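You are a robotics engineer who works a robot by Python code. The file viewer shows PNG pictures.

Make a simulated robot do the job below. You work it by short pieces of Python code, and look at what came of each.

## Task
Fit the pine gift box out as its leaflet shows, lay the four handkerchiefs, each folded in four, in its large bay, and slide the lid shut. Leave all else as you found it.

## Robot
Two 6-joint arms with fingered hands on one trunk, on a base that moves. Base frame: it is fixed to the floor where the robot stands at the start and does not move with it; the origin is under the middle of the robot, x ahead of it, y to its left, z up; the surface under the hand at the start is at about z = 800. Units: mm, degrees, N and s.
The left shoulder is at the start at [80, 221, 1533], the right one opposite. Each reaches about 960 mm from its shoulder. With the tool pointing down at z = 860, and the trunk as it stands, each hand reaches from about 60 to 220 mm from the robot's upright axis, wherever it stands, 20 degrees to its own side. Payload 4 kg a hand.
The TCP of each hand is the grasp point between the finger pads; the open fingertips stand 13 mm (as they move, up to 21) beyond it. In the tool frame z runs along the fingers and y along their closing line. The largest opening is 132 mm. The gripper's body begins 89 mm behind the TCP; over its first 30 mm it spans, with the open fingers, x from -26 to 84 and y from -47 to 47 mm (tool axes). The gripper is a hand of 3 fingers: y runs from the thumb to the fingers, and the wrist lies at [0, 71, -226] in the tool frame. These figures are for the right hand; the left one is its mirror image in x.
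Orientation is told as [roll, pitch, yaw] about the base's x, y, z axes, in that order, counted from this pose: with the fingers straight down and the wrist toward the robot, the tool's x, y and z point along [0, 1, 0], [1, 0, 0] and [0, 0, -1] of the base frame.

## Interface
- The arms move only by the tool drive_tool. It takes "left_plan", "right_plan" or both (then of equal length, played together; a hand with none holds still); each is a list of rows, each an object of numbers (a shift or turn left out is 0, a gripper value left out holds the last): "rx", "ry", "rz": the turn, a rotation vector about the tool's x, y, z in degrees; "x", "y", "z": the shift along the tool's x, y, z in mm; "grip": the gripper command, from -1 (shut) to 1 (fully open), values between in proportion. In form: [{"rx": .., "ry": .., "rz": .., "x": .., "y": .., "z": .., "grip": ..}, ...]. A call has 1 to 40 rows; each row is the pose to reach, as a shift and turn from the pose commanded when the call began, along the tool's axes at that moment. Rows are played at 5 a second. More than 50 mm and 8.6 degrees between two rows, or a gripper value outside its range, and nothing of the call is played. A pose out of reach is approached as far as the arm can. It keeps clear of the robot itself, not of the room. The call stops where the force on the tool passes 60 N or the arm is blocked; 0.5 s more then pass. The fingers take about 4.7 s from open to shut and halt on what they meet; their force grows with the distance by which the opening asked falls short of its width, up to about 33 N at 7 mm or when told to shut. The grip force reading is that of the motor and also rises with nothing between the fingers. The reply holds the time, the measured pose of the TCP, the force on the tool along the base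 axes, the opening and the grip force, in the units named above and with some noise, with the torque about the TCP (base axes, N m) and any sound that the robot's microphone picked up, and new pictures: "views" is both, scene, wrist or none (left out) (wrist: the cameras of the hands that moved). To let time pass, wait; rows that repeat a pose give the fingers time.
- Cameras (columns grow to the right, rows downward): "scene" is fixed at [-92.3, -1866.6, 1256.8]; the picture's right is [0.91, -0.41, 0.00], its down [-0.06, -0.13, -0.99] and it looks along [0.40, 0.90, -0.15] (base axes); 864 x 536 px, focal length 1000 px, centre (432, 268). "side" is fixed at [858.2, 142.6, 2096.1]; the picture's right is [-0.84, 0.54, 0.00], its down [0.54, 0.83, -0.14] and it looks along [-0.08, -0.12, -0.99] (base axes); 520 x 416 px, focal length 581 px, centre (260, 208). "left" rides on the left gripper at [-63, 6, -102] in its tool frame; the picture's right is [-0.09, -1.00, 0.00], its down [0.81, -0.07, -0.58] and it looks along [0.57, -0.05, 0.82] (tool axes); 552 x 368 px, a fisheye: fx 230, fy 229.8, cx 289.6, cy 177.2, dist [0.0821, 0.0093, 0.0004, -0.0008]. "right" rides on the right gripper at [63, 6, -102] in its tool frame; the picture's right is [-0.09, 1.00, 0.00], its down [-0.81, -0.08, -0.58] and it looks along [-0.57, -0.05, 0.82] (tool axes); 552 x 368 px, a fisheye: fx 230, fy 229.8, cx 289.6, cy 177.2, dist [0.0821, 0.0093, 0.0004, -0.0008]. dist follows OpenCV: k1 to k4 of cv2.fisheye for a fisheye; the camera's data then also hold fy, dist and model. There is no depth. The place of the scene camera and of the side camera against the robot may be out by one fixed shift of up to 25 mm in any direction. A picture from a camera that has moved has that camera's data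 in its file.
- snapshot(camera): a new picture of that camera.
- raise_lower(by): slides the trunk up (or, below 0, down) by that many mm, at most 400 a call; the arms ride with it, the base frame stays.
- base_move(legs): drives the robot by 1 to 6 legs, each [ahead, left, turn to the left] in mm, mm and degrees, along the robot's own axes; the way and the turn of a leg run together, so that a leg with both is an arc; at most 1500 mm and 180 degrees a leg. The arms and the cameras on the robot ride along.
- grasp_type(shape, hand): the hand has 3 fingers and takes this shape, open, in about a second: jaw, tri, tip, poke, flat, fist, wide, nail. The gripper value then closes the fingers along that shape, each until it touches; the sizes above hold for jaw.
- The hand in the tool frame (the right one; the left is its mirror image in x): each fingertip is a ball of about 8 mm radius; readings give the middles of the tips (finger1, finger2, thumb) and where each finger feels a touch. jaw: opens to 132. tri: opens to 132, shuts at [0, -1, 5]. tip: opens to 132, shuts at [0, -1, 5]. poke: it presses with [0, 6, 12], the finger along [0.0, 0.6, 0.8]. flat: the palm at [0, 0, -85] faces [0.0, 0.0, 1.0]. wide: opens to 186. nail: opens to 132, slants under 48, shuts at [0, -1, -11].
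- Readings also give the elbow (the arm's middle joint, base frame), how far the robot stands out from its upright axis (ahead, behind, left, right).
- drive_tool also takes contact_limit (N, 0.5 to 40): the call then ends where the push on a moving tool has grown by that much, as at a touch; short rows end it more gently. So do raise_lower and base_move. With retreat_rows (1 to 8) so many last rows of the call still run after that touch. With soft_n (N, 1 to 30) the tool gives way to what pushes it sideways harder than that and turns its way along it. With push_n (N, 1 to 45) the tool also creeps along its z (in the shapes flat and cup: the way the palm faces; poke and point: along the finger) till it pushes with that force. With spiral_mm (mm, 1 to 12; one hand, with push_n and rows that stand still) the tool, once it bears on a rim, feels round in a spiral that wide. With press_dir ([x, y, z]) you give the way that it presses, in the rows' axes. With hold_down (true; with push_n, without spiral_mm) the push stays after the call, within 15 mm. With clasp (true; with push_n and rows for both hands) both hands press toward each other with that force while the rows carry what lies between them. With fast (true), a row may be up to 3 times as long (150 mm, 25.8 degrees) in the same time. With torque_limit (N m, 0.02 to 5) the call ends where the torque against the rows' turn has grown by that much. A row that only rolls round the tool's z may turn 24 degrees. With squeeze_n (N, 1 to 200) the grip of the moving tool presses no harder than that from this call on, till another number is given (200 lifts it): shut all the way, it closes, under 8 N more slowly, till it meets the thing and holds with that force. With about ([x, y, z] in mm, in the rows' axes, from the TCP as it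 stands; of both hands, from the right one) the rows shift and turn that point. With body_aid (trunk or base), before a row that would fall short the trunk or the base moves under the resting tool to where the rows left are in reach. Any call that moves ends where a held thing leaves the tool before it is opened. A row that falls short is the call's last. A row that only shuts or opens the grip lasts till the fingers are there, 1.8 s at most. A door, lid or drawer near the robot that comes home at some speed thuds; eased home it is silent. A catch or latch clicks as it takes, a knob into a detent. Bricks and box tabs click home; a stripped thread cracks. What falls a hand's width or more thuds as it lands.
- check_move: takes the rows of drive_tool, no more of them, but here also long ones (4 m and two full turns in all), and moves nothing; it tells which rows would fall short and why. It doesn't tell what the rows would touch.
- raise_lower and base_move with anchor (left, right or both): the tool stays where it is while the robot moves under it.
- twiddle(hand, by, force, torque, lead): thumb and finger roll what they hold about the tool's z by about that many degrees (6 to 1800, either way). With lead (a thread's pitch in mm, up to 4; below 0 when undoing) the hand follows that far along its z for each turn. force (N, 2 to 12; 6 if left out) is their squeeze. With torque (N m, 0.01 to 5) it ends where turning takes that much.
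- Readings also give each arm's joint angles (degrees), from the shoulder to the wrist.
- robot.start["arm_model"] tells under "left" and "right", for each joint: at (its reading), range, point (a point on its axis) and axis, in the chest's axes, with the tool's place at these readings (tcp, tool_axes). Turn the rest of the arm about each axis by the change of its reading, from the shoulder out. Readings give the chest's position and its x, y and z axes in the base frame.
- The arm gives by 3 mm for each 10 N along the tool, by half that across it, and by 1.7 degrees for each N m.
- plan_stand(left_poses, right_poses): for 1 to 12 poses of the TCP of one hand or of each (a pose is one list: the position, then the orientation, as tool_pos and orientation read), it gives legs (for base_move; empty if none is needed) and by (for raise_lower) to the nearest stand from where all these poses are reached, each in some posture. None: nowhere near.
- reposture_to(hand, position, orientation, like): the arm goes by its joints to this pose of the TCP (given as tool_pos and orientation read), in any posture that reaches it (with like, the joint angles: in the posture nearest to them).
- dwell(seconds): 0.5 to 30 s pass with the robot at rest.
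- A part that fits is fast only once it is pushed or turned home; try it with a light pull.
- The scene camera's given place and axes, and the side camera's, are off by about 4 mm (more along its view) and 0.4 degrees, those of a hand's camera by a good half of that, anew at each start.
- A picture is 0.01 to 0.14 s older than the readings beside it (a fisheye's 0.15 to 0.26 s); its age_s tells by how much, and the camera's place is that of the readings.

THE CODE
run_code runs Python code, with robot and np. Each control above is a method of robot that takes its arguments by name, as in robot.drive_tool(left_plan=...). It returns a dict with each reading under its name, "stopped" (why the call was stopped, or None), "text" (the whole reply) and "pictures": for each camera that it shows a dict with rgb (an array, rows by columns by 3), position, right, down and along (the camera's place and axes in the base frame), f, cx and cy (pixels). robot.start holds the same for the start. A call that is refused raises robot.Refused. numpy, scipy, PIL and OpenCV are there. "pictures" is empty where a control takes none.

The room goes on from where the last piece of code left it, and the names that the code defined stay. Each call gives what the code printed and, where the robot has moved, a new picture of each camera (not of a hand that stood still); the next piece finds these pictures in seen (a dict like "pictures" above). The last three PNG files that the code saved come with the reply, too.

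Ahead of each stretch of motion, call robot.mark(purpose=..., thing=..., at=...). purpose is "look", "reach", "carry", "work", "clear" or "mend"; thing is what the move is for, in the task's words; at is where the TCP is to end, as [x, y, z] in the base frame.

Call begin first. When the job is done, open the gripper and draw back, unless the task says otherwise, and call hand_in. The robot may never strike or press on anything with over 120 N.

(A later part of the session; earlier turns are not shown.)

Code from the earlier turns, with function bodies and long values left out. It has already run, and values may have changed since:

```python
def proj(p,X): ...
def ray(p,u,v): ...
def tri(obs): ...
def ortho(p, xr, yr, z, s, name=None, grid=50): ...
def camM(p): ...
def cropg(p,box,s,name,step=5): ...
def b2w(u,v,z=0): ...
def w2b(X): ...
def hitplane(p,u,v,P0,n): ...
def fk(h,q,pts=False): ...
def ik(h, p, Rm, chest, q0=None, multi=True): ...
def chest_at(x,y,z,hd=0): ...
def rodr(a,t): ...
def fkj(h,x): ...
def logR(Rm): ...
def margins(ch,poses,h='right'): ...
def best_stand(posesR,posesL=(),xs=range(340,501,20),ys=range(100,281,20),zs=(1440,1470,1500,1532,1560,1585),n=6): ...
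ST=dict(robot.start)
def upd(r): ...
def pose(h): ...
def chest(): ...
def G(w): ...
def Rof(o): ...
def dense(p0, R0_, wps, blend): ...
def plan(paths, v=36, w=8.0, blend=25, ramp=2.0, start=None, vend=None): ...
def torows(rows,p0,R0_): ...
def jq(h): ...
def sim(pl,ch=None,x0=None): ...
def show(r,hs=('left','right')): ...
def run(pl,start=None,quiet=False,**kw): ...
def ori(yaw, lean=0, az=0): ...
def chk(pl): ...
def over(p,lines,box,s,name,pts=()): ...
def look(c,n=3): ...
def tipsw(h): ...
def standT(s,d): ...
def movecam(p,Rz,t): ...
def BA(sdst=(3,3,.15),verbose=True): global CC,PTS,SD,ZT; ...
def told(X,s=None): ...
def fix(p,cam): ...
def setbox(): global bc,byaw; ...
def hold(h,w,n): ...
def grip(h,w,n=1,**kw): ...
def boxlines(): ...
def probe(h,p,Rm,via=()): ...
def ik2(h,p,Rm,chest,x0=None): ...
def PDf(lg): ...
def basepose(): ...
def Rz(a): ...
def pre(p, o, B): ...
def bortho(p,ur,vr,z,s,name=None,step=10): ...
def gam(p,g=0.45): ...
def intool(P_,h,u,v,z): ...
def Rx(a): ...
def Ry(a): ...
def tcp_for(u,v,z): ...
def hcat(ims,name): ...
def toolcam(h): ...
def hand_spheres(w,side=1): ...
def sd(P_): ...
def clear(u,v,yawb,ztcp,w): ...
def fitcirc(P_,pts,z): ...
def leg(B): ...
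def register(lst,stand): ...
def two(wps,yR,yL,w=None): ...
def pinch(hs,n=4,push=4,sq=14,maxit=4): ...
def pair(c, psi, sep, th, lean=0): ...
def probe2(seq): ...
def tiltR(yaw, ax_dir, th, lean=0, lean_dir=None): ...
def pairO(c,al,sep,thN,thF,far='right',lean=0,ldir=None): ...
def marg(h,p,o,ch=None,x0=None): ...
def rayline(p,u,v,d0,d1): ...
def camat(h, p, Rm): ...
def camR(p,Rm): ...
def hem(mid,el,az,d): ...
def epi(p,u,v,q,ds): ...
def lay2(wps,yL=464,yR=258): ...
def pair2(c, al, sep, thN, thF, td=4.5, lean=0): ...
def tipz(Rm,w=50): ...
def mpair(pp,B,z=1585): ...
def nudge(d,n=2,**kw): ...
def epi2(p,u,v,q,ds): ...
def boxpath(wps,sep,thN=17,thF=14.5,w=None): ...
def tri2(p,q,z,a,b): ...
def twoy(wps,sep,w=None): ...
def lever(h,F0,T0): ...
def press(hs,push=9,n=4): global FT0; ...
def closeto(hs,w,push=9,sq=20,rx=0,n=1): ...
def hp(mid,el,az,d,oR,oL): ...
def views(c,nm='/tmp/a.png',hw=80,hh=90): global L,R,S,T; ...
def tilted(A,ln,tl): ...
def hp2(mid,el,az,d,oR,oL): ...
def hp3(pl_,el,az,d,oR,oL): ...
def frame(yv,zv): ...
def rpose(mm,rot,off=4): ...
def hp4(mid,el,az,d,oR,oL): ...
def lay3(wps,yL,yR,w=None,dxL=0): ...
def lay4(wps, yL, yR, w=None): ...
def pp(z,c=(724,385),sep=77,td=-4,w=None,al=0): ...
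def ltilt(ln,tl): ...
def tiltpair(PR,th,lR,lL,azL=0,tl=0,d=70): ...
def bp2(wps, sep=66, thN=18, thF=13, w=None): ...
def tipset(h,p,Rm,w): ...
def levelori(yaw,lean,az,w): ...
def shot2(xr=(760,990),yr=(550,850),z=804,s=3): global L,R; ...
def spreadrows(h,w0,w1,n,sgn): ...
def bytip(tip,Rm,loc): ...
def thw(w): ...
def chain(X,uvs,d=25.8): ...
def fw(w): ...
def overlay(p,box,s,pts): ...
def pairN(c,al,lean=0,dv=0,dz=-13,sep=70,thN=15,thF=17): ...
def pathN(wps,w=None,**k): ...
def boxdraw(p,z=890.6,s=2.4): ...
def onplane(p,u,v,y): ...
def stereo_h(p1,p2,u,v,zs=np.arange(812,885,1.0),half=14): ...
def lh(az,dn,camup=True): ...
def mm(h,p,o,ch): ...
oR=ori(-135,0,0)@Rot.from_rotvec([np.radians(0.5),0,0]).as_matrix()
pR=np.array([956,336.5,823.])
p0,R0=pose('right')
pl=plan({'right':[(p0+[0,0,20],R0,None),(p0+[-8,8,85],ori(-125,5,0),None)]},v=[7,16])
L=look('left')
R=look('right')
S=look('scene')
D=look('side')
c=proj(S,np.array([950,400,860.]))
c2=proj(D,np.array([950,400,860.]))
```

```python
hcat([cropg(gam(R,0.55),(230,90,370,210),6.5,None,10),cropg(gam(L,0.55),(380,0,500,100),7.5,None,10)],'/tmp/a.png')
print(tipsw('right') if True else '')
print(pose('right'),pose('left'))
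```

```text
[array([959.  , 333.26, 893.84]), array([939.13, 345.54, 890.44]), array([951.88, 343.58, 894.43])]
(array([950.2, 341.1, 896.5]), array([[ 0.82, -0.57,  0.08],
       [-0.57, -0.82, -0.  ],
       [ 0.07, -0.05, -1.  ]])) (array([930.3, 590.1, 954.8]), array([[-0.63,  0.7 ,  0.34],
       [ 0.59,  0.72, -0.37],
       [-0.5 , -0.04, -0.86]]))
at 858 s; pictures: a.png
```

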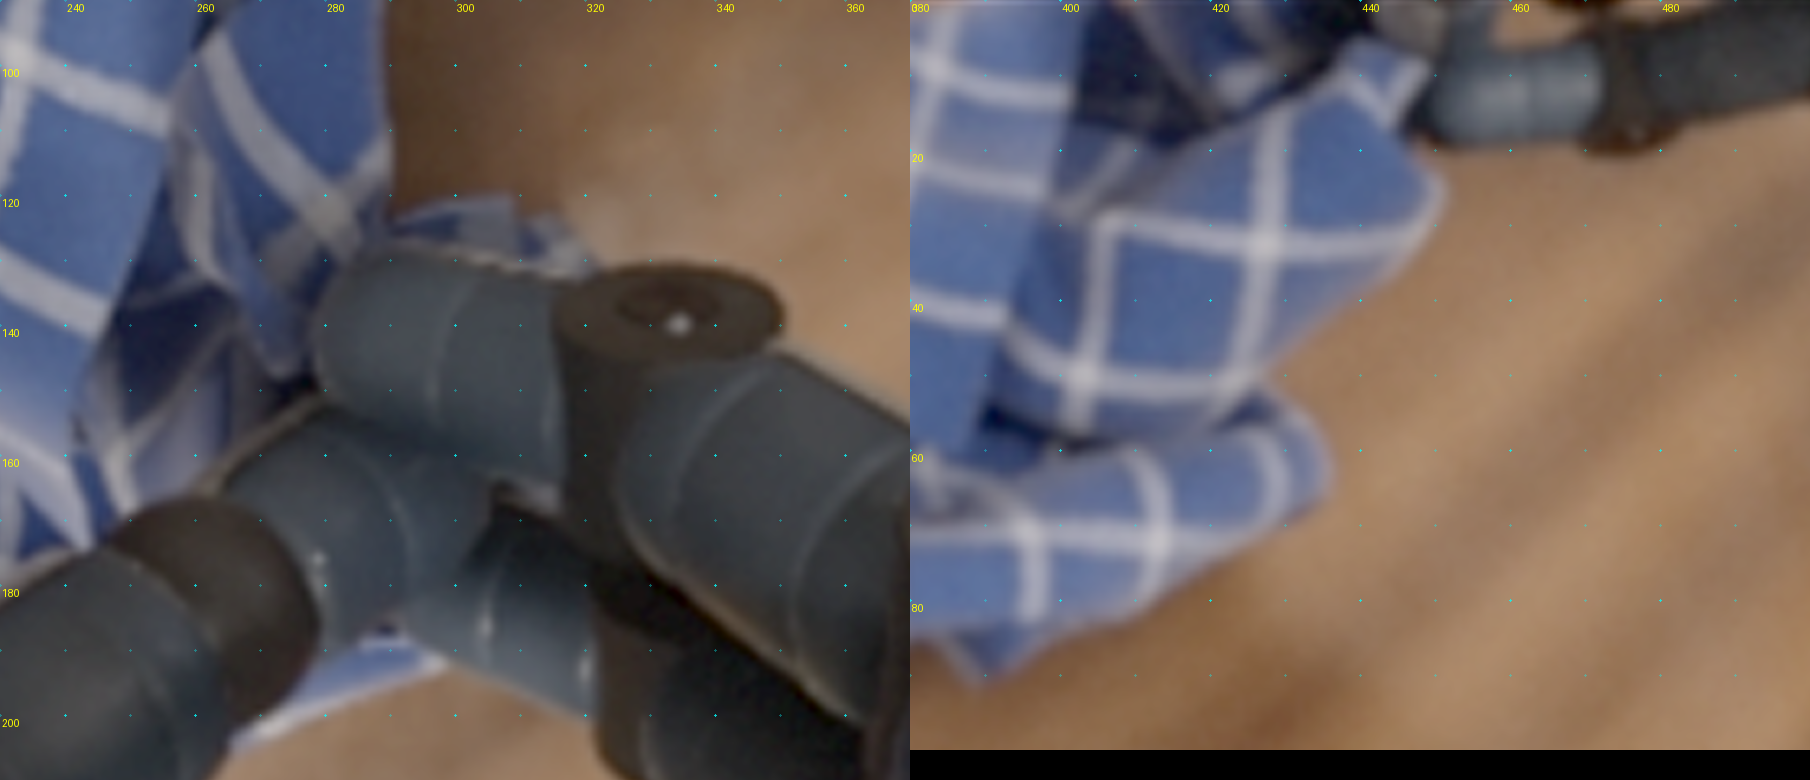

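```python
robot.mark(purpose='work',thing='blue handkerchief',at=[900,450,1180])
oR1=ori(-100,18,20); oR2=ori(-45,55,45)
pl=plan({'right':[((940,385,1010),oR1,None),((900,450,1180),oR2,None)],'left':[((915,600,960),ori(46,38,-48),None),((860,590,985),lh(-58,35,True),None)]},v=22,w=5)
print(len(pl['right'])); chk(pl)
```

```text
21
right 21 rows; margins [28, 27, 26, 25, 24, 24, 23, 22, 21, 20, 19, 18, 18, 17, 17, 17, 17, 17, 17, 18, 18] end [-16. -14. 127.  60. -87.  52.] max dj 4
left 21 rows; margins [4, 4, 3, 3, 3, 3, 2, 1, 1, 0, -1, -2, -3, -4, -5, -6, -6, -7, -8, -9, -9] end [  29.   -9.   90.   51. -122.   -7.] max dj 2
left hand would fall short: row 13, 14, 15, 16, 17, 18, 19, 20, 21 (row 13: joint 5 at its end (1 is at the shoulder); short by 4.0 mm and 1.0 degrees; the last pose is in reach with the trunk moved by -600.0 mm; with body_aid the robot looks for a place from which the rows are in reach)
at 858 s; pictures: scene, side
```

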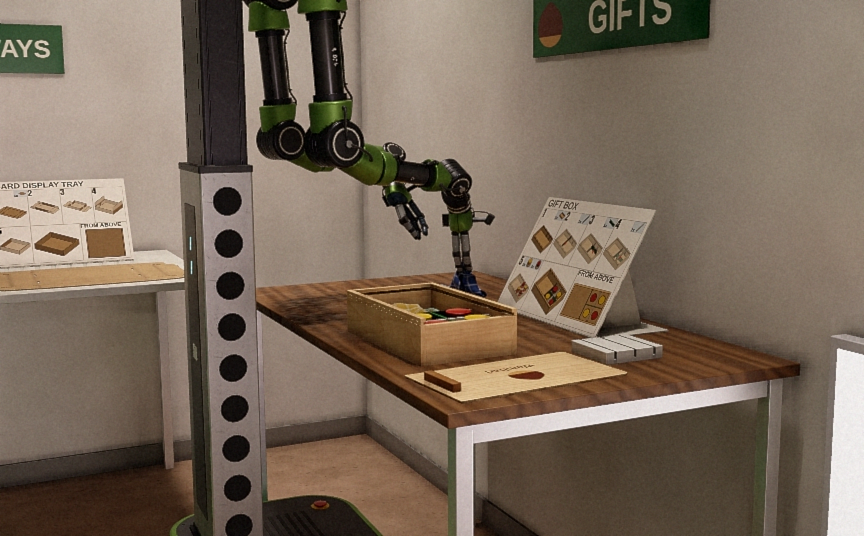

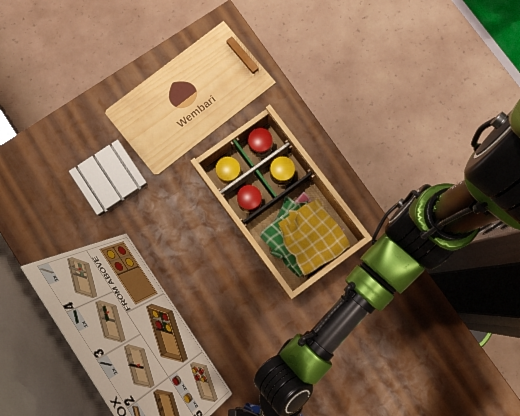

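```python
for p in [(860,590,985),(860,560,960),(850,540,950),(880,560,940),(900,590,955),(840,520,940)]:
    print(p,[(az,dn,marg('left',p,lh(az,dn,True))) for az in (-30,-45,-60) for dn in (15,30,45)])
print(jq('left'))
```

```text
(860, 590, 985) [(-30, 15, 2), (-30, 30, 0), (-30, 45, 0), (-45, 15, -3), (-45, 30, 0), (-45, 45, 1), (-60, 15, -12), (-60, 30, -11), (-60, 45, -10)]
(860, 560, 960) [(-30, 15, 2), (-30, 30, -1), (-30, 45, 0), (-45, 15, 4), (-45, 30, 7), (-45, 45, 6), (-60, 15, -6), (-60, 30, -4), (-60, 45, -3)]
(850, 540, 950) [(-30, 15, 1), (-30, 30, -2), (-30, 45, 1), (-45, 15, 7), (-45, 30, 5), (-45, 45, 6), (-60, 15, -3), (-60, 30, -1), (-60, 45, 0)]
(880, 560, 940) [(-30, 15, 7), (-30, 30, 3), (-30, 45, 5), (-45, 15, 7), (-45, 30, 10), (-45, 45, 11), (-60, 15, -2), (-60, 30, -1), (-60, 45, 0)]
(900, 590, 955) [(-30, 15, 9), (-30, 30, 7), (-30, 45, 7), (-45, 15, 4), (-45, 30, 5), (-45, 45, 6), (-60, 15, -5), (-60, 30, -5), (-60, 45, -4)]
(840, 520, 940) [(-30, 15, 0), (-30, 30, -2), (-30, 45, 1), (-45, 15, 7), (-45, 30, 3), (-45, 45, 6), (-60, 15, 0), (-60, 30, 3), (-60, 45, 4)]
[  14.9   -2.9   89.2   45.4 -109.4   26.8]
at 858 s; pictures: none, as the robot has not moved
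```

```python
pl=plan({'right':[((940,385,1010),oR1,None),((910,450,1180),oR2,None)]},v=22,w=5)
if chk(pl):
    r=run(pl); print(r['right_fingertips'],r.get('right_touch'))
    views((910,450,1000),hw=90,hh=110)
```

```text
right 21 rows; margins [28, 27, 26, 25, 24, 24, 23, 22, 21, 20, 20, 19, 18, 18, 18, 18, 18, 18, 19, 19, 19] end [-16. -12. 125.  60. -88.  51.] max dj 4
every row is in reach
t 862.4 stopped: None
  right [909.3, 449.0, 1180.4] [55.1, 0.1, -44.9] F [-0.8, -3.9, -4.8] T [0.74, -0.43, 0.16] w 0.0 gf 20.0
   | right joints allow a turn about the tool's z of: [90.0, -240.0]
   | stops so far: 1
[[11.5, 1.5, 3.4], [-12.0, 3.0, 5.1], [-0.2, -2.9, 2.2]] None
at 866 s; pictures: scene, right, side, a.png, b.png
```

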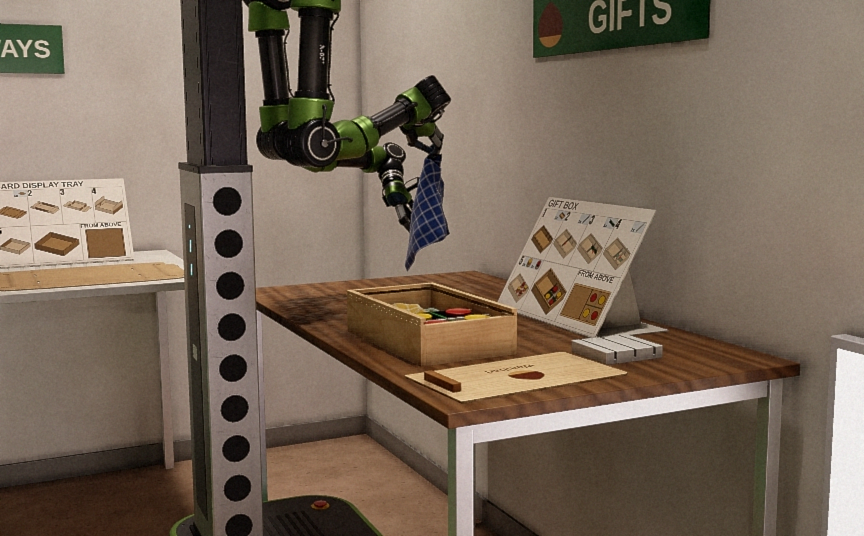

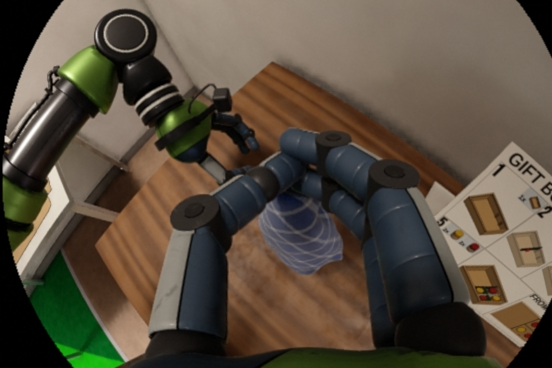

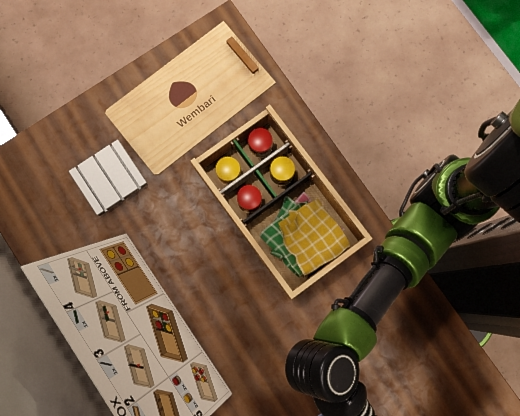

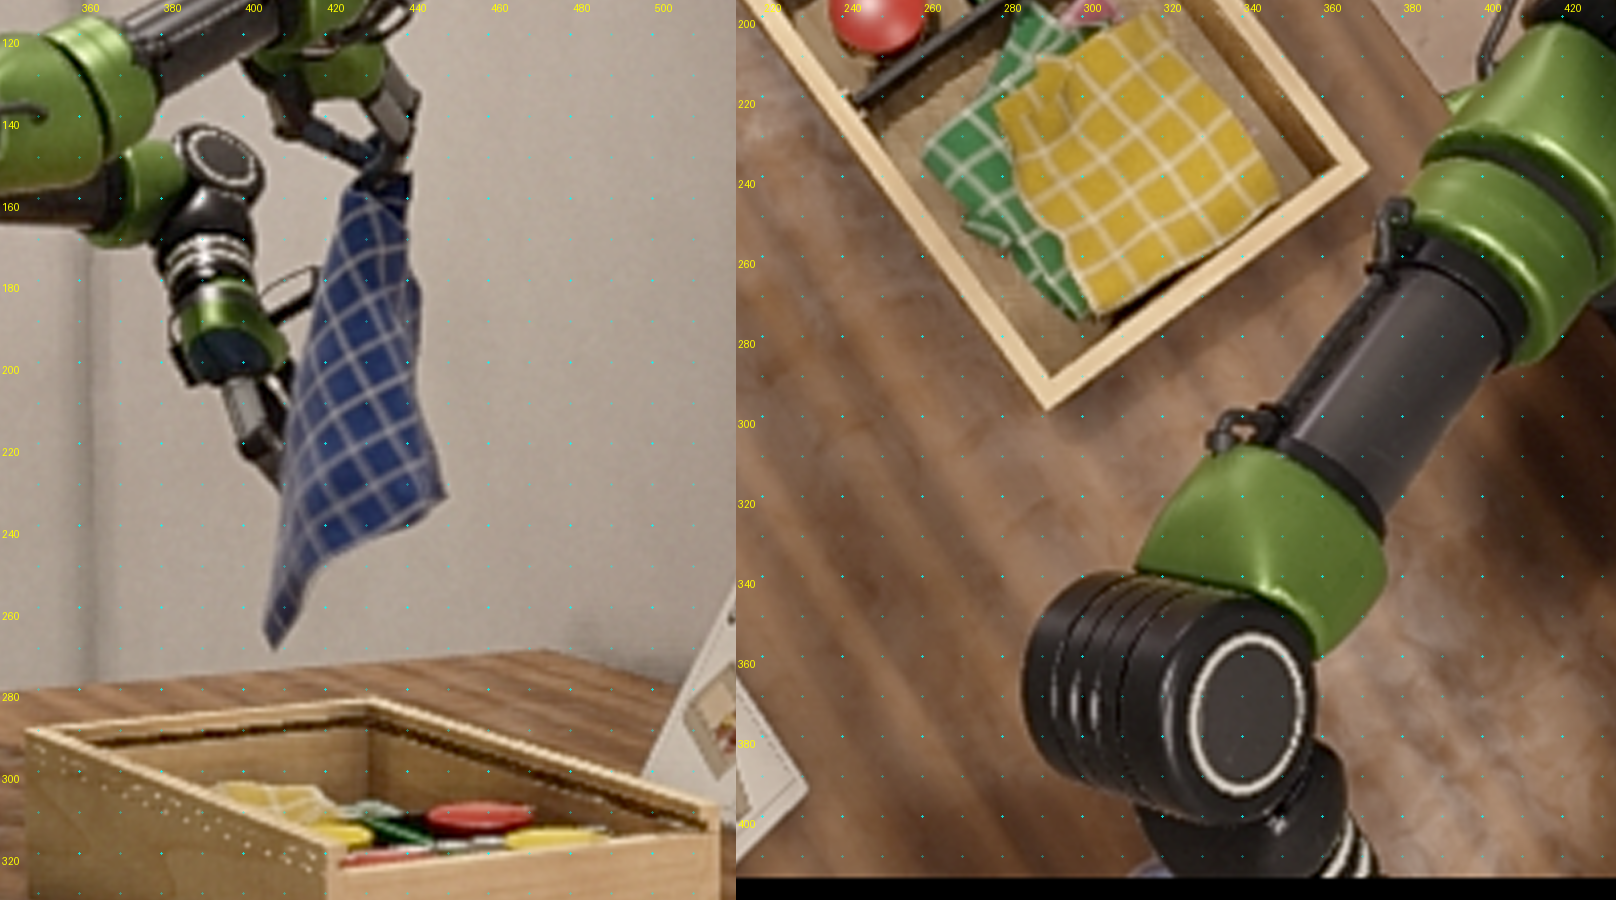

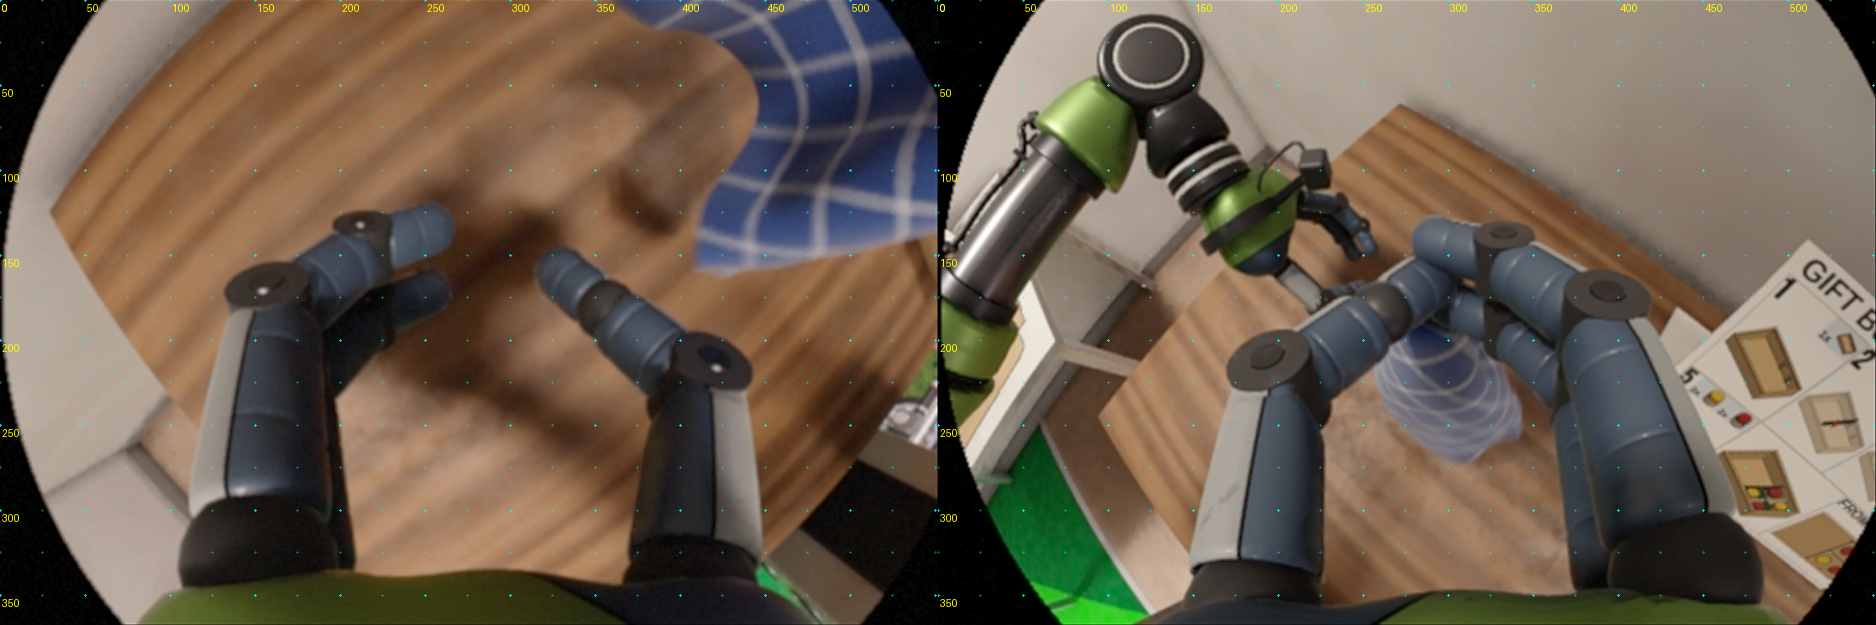

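```python
L=look('left',4);R=look('right',4);S=look('scene',6)
print(tri([(S,408,269),(L,408,160)]))
hcat([cropg(gam(S,0.55),(390,135,470,280),6.5,None,5),cropg(gam(R,0.55),(240,160,360,290),7,None,5)],'/tmp/a.png')
cropg(gam(L,0.55),(340,0,552,200),4.5,'/tmp/b.png',10)
print(L['position'],R['position'])
```

```text
(array([859.08, 494.09, 876.45]), [array([-2.2, -0.4]), array([-1.8, -5.7])])
[ 938.65  595.69 1074.33] [ 878.33  413.36 1290.52]
at 866 s; pictures: a.png, b.png
```

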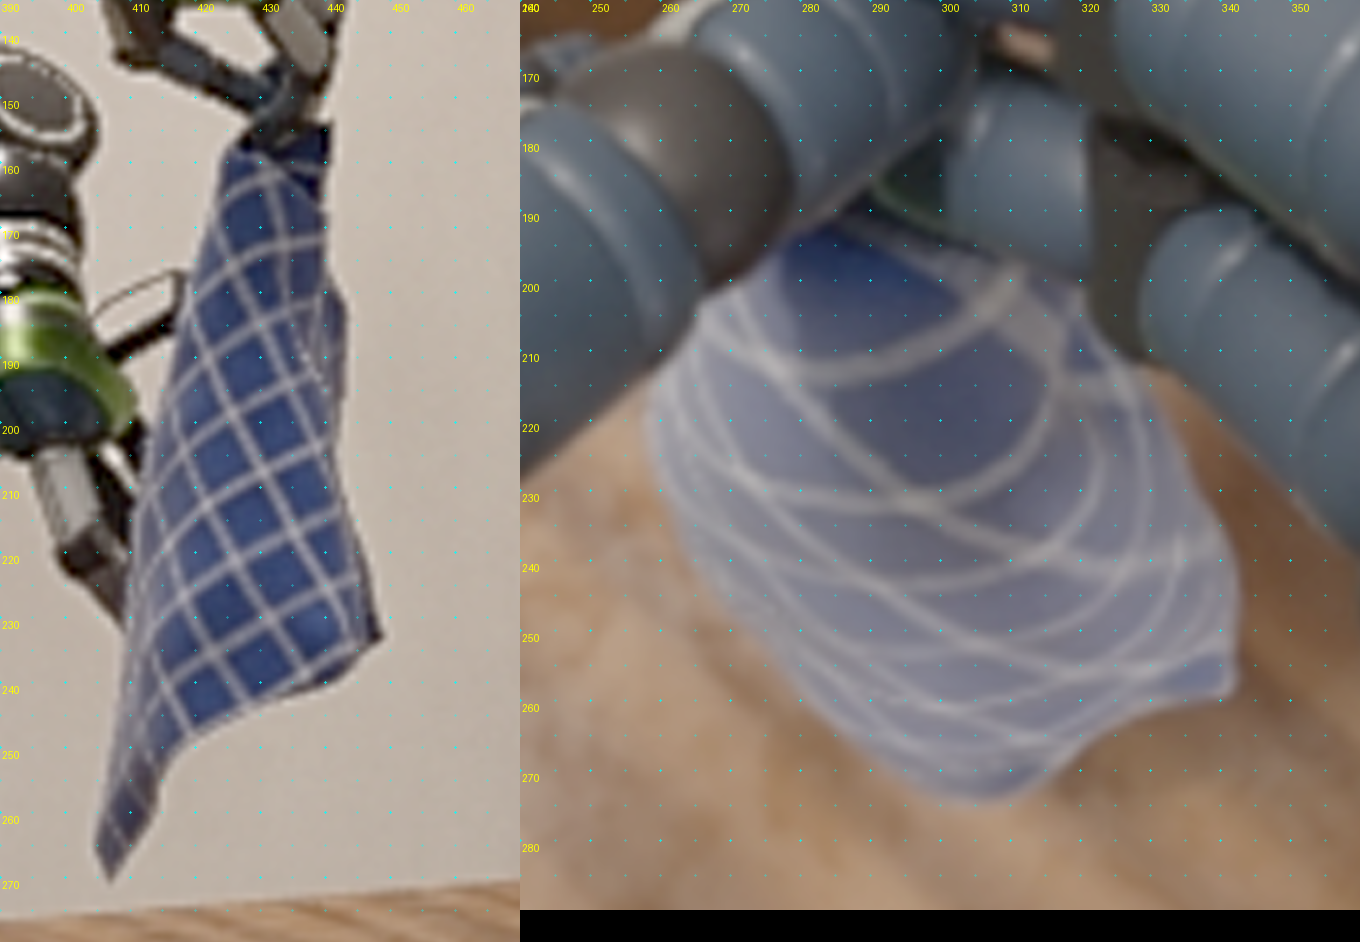

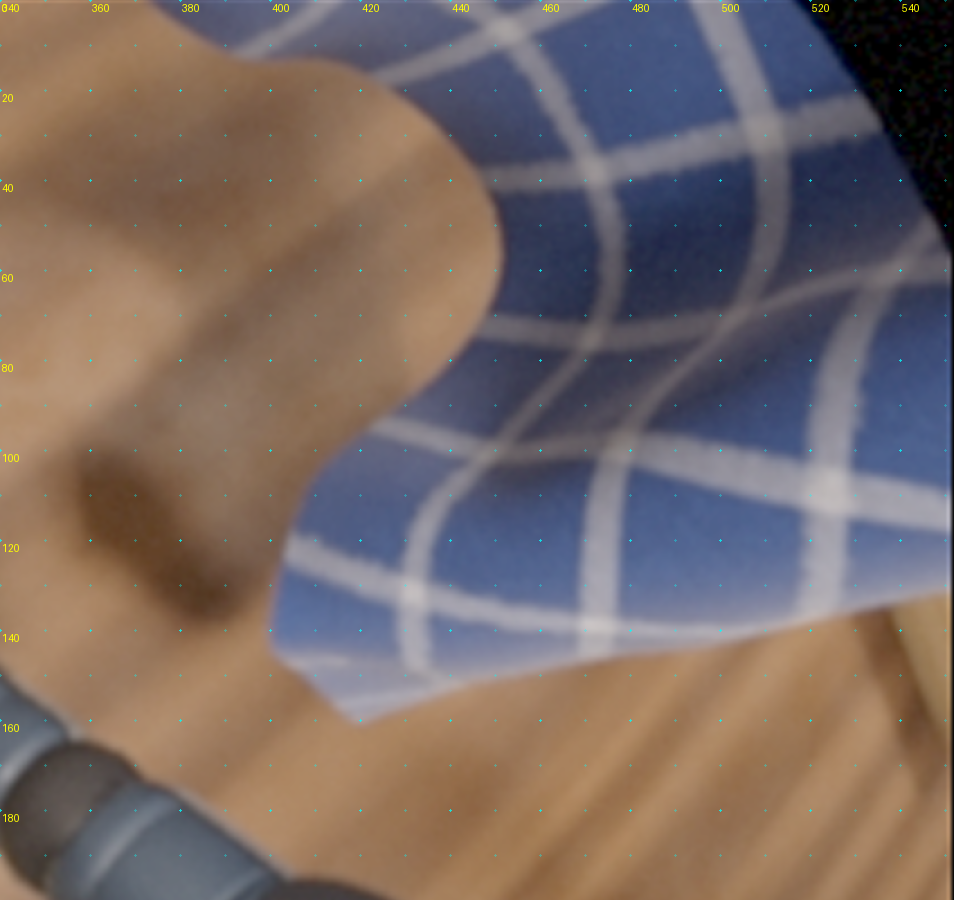

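```python
L=look('left',4);R=look('right',4);S=look('scene',6)
print(tri([(S,447,232),(R,340,257)]))
print(tri([(S,405,269),(L,419,160)]),tri([(S,405,269),(L,400,144)]))
hcat([cropg(gam(S,0.55),(410,190,460,260),13,None,5),cropg(gam(R,0.55),(290,210,360,290),11,None,5)],'/tmp/a.png')
cropg(gam(L,0.55),(340,0,552,200),4.5,'/tmp/b.png',10)
```

```text
(array([913.53, 377.92, 979.12]), [array([-3.4,  0.4]), array([ 5.8, -2.8])])
(array([849.51, 485.43, 877.92]), [array([-1.4, -0.3]), array([-1.1, -3.5])]) (array([864.13, 494.6 , 874.34]), [array([2.5, 0.3]), array([1.9, 6.5])])
at 866 s; pictures: a.png, b.png
```

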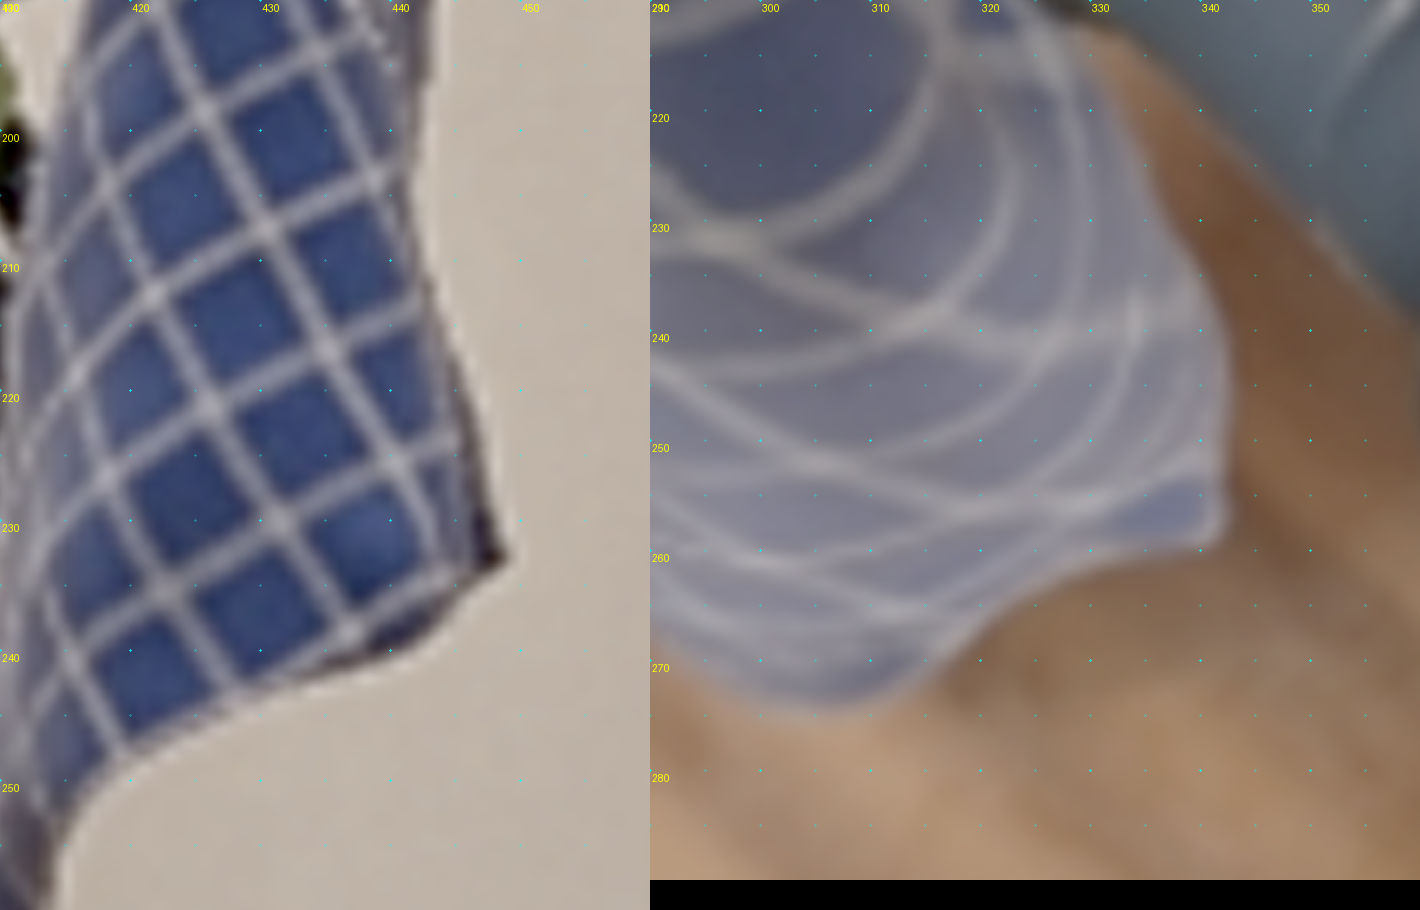

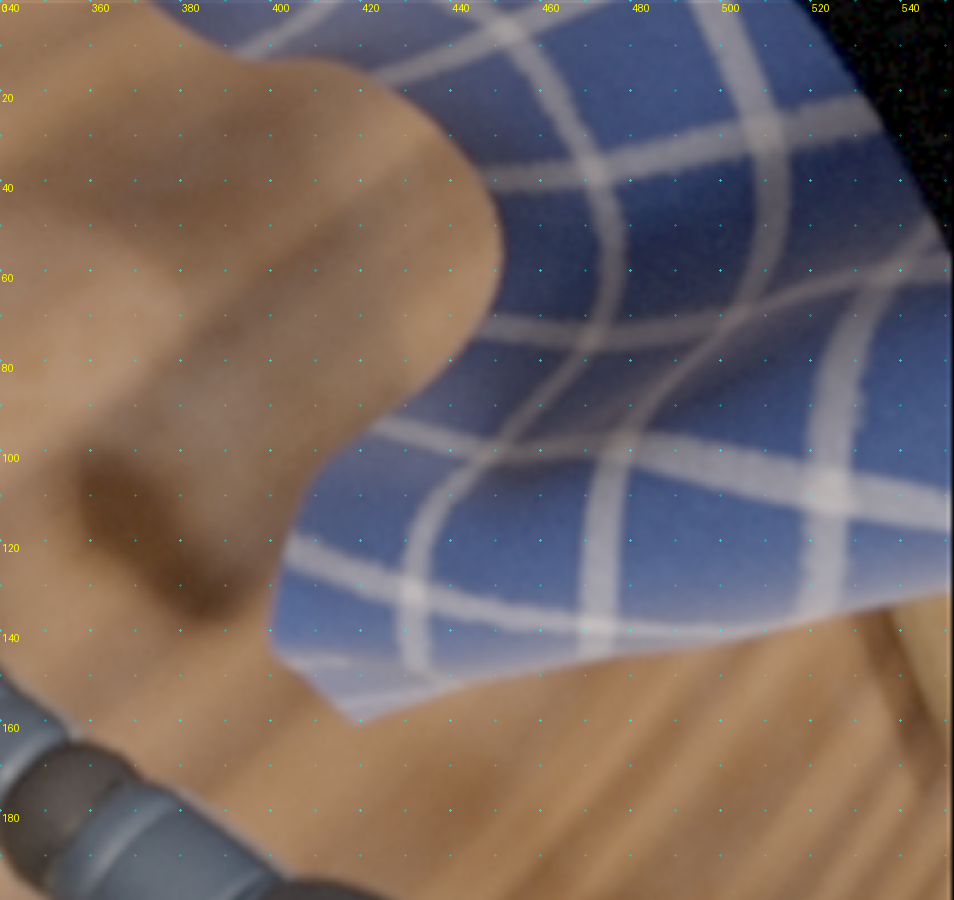

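```python
from scipy.optimize import least_squares
# material coords (i along hem from Q toward P, j inward)
obs={(0,0):(419,160),(1,0):(401,145),(2,0):(403,121),(3,0):(422,94),(4,0):(447,72),(5,0):(448,40),(6,0):(422,17),(7,0):(392,11),
(2,1):(431,132),(3,1):(449,101),(4,1):(471,75),(5,1):(473,37),(6,1):(452,6),(1,1):(434,150),
(2,2):(473,139),(3,2):(477,99),(4,2):(503,70),(5,2):(508,29),(3,3):(524,110),(4,3):(535,60)}
keys=list(obs); rays={k:np.ravel(ray(L,*obs[k])) for k in keys}; C=np.array(L['position']); apex=np.array([911,451,1165.])
def mat(k): return np.array([k[0]*25.8, 0 if k[1]==0 else k[1]*25.8-2])
def res(x):
    P={k:C+rays[k]*x[i] for i,k in enumerate(keys)}; e=[]
    for k in keys:
        for d in ((1,0),(0,1),(1,1),(1,-1)):
            k2=(k[0]+d[0],k[1]+d[1])
            if k2 in P: e.append((np.linalg.norm(P[k]-P[k2])-np.linalg.norm(mat(k)-mat(k2)))*(1 if 0 in d else .5))
        e.append(0.3*(np.linalg.norm(P[k]-apex)-np.linalg.norm(mat(k)-x[-2:])))
    e.append(0.3*(np.linalg.norm(P[(0,0)]-[850,485,878])))
    return np.array(e)
for d0 in (170,210,240):
    s=least_squares(res,np.r_[np.full(len(keys),d0),220,220]); 
    print(d0,round(s.cost,1),s.x[-2:])
    print([np.round(C+rays[k]*s.x[i]).tolist() for i,k in enumerate(keys) if k[1]==0])
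```

```text
170 60.5 [167.6  222.59]
[[855.0, 497.0, 896.0], [880.0, 508.0, 905.0], [898.0, 505.0, 923.0], [905.0, 480.0, 927.0], [906.0, 453.0, 934.0], [925.0, 440.0, 941.0], [950.0, 452.0, 945.0], [964.0, 473.0, 947.0]]
210 60.5 [167.6  222.59]
[[855.0, 497.0, 896.0], [880.0, 508.0, 905.0], [898.0, 505.0, 923.0], [905.0, 480.0, 927.0], [906.0, 453.0, 934.0], [925.0, 440.0, 941.0], [950.0, 452.0, 945.0], [964.0, 473.0, 947.0]]
240 60.5 [167.6  222.59]
[[855.0, 497.0, 896.0], [880.0, 508.0, 905.0], [898.0, 505.0, 923.0], [905.0, 480.0, 927.0], [906.0, 453.0, 934.0], [925.0, 440.0, 941.0], [950.0, 452.0, 945.0], [964.0, 473.0, 947.0]]
at 866 s; pictures: none, as the robot has not moved
```

```python
def res2(x,sp):
    P={k:C+rays[k]*x[i] for i,k in enumerate(keys)}; e=[]
    m=lambda k: np.array(k,float)*sp
    for k in keys:
        for d in ((1,0),(0,1),(1,1),(1,-1)):
            k2=(k[0]+d[0],k[1]+d[1])
            if k2 in P: e.append((np.linalg.norm(P[k]-P[k2])-np.linalg.norm(m(k)-m(k2)))*(1 if 0 in d else .3))
        e.append(0.1*(np.linalg.norm(P[k]-apex)-np.linalg.norm(m(k)-x[-2:])))
    e.append(1*(np.linalg.norm(P[(0,0)]-[850,485,878])))
    return np.array(e)
for sp in (24,25.8,28):
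    s=least_squares(res2,np.r_[np.full(len(keys),220),220,220],args=(sp,)); 
    print(sp,round(s.cost,1),s.x[-2:])
    PP=[C+rays[k]*s.x[i] for i,k in enumerate(keys) if k[1]==0]
    print(np.round(PP).tolist(), np.round(np.linalg.norm(np.diff(PP,axis=0),axis=1)))
    print(np.round(proj(S,np.array(PP))).tolist())
```

```text
24 145.4 [183.92 215.33]
[[849.0, 490.0, 883.0], [876.0, 502.0, 893.0], [895.0, 498.0, 911.0], [905.0, 478.0, 925.0], [907.0, 455.0, 936.0], [926.0, 444.0, 945.0], [950.0, 454.0, 947.0], [964.0, 473.0, 947.0]] [31. 27. 26. 26. 23. 26. 24.]
[[403.0, 266.0], [410.0, 261.0], [418.0, 254.0], [424.0, 250.0], [429.0, 246.0], [437.0, 243.0], [444.0, 241.0], [446.0, 240.0]]
25.8 75.8 [180.31 225.87]
[[848.0, 489.0, 882.0], [875.0, 500.0, 891.0], [895.0, 496.0, 909.0], [903.0, 474.0, 919.0], [905.0, 448.0, 929.0], [925.0, 435.0, 937.0], [950.0, 445.0, 939.0], [966.0, 466.0, 940.0]] [31. 27. 26. 28. 25. 28. 26.]
[[402.0, 267.0], [410.0, 262.0], [418.0, 255.0], [425.0, 252.0], [429.0, 249.0], [438.0, 246.0], [446.0, 245.0], [448.0, 243.0]]
28 34.2 [174.84 238.06]
[[847.0, 487.0, 880.0], [874.0, 499.0, 888.0], [894.0, 495.0, 906.0], [902.0, 468.0, 912.0], [903.0, 440.0, 921.0], [924.0, 423.0, 927.0], [951.0, 435.0, 930.0], [967.0, 458.0, 931.0]] [30. 28. 28. 30. 27. 30. 28.]
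[[402.0, 268.0], [410.0, 264.0], [418.0, 256.0], [425.0, 255.0], [430.0, 253.0], [440.0, 251.0], [448.0, 249.0], [450.0, 247.0]]
at 866 s; pictures: none, as the robot has not moved
```

```python
robot.mark(purpose='reach',thing='blue handkerchief, second corner',at=[940,590,965])
for p in [(940,590,965),(950,590,965),(960,600,965)]:
    print(p,[(az,dn,marg('left',p,lh(az,dn,True))) for az in (-45,-55,-65) for dn in (15,25,35)])
    print(p,[(az,dn,mm('left',p,lh(az,dn,False),chest())) for az in (-60,-80,-100) for dn in (15,25,35)])
```

```text
(940, 590, 965) [(-45, 15, 6), (-45, 25, 7), (-45, 35, 7), (-55, 15, -1), (-55, 25, 0), (-55, 35, 0), (-65, 15, -5), (-65, 25, -6), (-65, 35, -6)]
(940, 590, 965) [(-60, 15, -46), (-60, 25, -35), (-60, 35, -20), (-80, 15, 22), (-80, 25, 18), (-80, 35, 12), (-100, 15, 29), (-100, 25, 25), (-100, 35, 21)]
(950, 590, 965) [(-45, 15, 7), (-45, 25, 8), (-45, 35, 8), (-55, 15, 0), (-55, 25, 0), (-55, 35, 1), (-65, 15, -4), (-65, 25, -5), (-65, 35, -5)]
(950, 590, 965) [(-60, 15, -46), (-60, 25, -35), (-60, 35, -19), (-80, 15, 23), (-80, 25, 18), (-80, 35, 12), (-100, 15, 30), (-100, 25, 25), (-100, 35, 22)]
(960, 600, 965) [(-45, 15, 6), (-45, 25, 7), (-45, 35, 7), (-55, 15, 0), (-55, 25, 0), (-55, 35, 0), (-65, 15, -4), (-65, 25, -5), (-65, 35, -5)]
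(960, 600, 965) [(-60, 15, -45), (-60, 25, -34), (-60, 35, -20), (-80, 15, 24), (-80, 25, 19), (-80, 35, 13), (-100, 15, 32), (-100, 25, 26), (-100, 35, 22)]
at 866 s; pictures: none, as the robot has not moved
```

```python
pl=plan({'right':[((900,380,1180),ori(-37,55,53),None)],'left':[((935,540,968),lh(-55,22,True),None)]},v=12,w=4)
if chk(pl):
    r=run(pl); print(r['right_fingertips'],r.get('right_touch'))
    robot.dwell(1.0)
    views((910,400,1000),hw=90,hh=110)
```

```text
right 12 rows; margins [19, 19, 19, 19, 17, 15, 13, 11, 9, 7, 6, 5] end [   0.  -11.  124.   69. -108.   42.] max dj 2
left 12 rows; margins [4, 4, 5, 5, 5, 5, 5, 5, 5, 5, 5, 5] end [  20.   -1.   70.   63. -108.  -15.] max dj 4
every row is in reach
t 869.3 stopped: None
  right [899.4, 380.1, 1179.4] [55.0, 0.0, -37.1] F [0.1, -3.2, -4.3] T [0.7, -0.25, 0.17] w 0.0 gf 20.4
  left [934.9, 540.2, 968.2] [-67.8, 0.1, 34.9] F [1.3, -1.7, -4.4] T [-0.46, -0.13, -0.06] w 24.6 gf 0.1
   | left joints allow a turn about the tool's z of: [150.0, -180.0]
   | right joints allow a turn about the tool's z of: [120.0, -20.0]
   | stops so far: 1
[[11.5, 1.5, 3.4], [-12.0, 3.0, 5.1], [-0.2, -2.9, 2.2]] None
Traceback (most recent call last):
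  File "code310", line 4, in <module>
    robot.dwell(1.0)
    ~~~~~~~~~~~^^^^^
TypeError: Robot.__getattr__.<locals>.call() takes 0 positional arguments but 1 was given
at 870 s; pictures: scene, right, left, side
```

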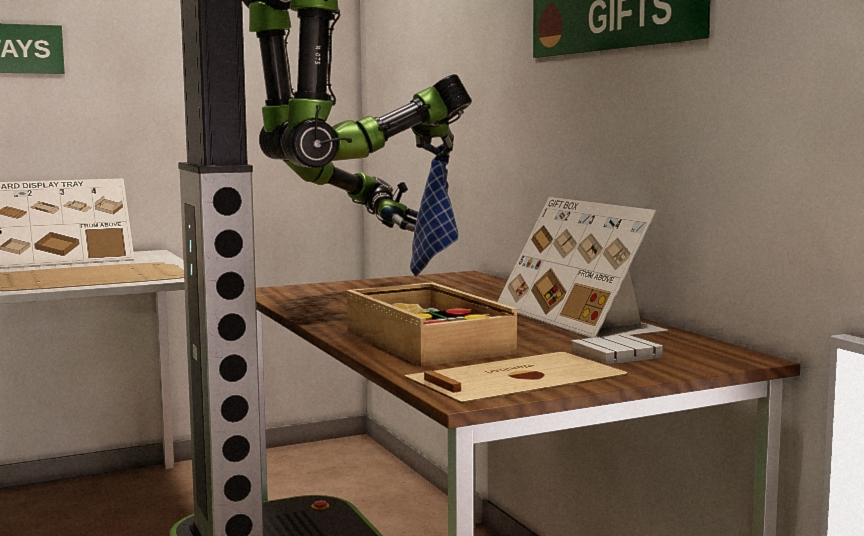

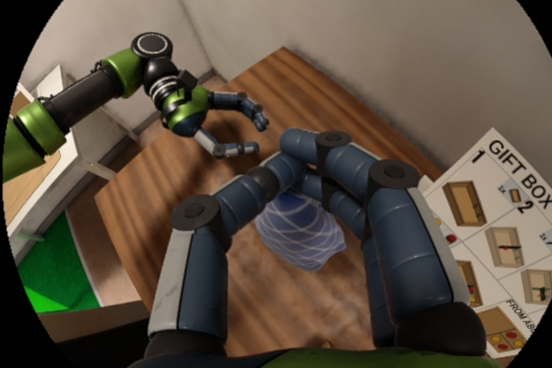

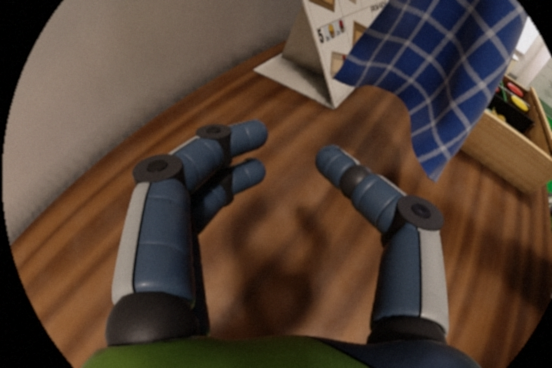

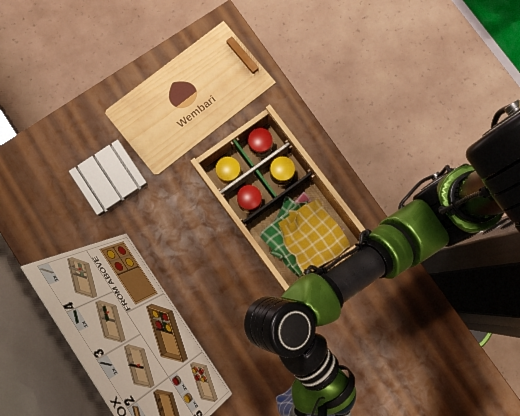

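```python
L=look('left',4);R=look('right',4);S=look('scene',6);T=look('side',4)
cropg(gam(L,0.55),(310,0,552,200),5.5,'/tmp/b.png',10)
hcat([cropg(gam(S,0.55),(395,135,475,280),6.5,None,5),cropg(gam(T,0.55),(260,370,320,416),12,None,5)],'/tmp/a.png')
```

```text
at 874 s; pictures: b.png, a.png
```

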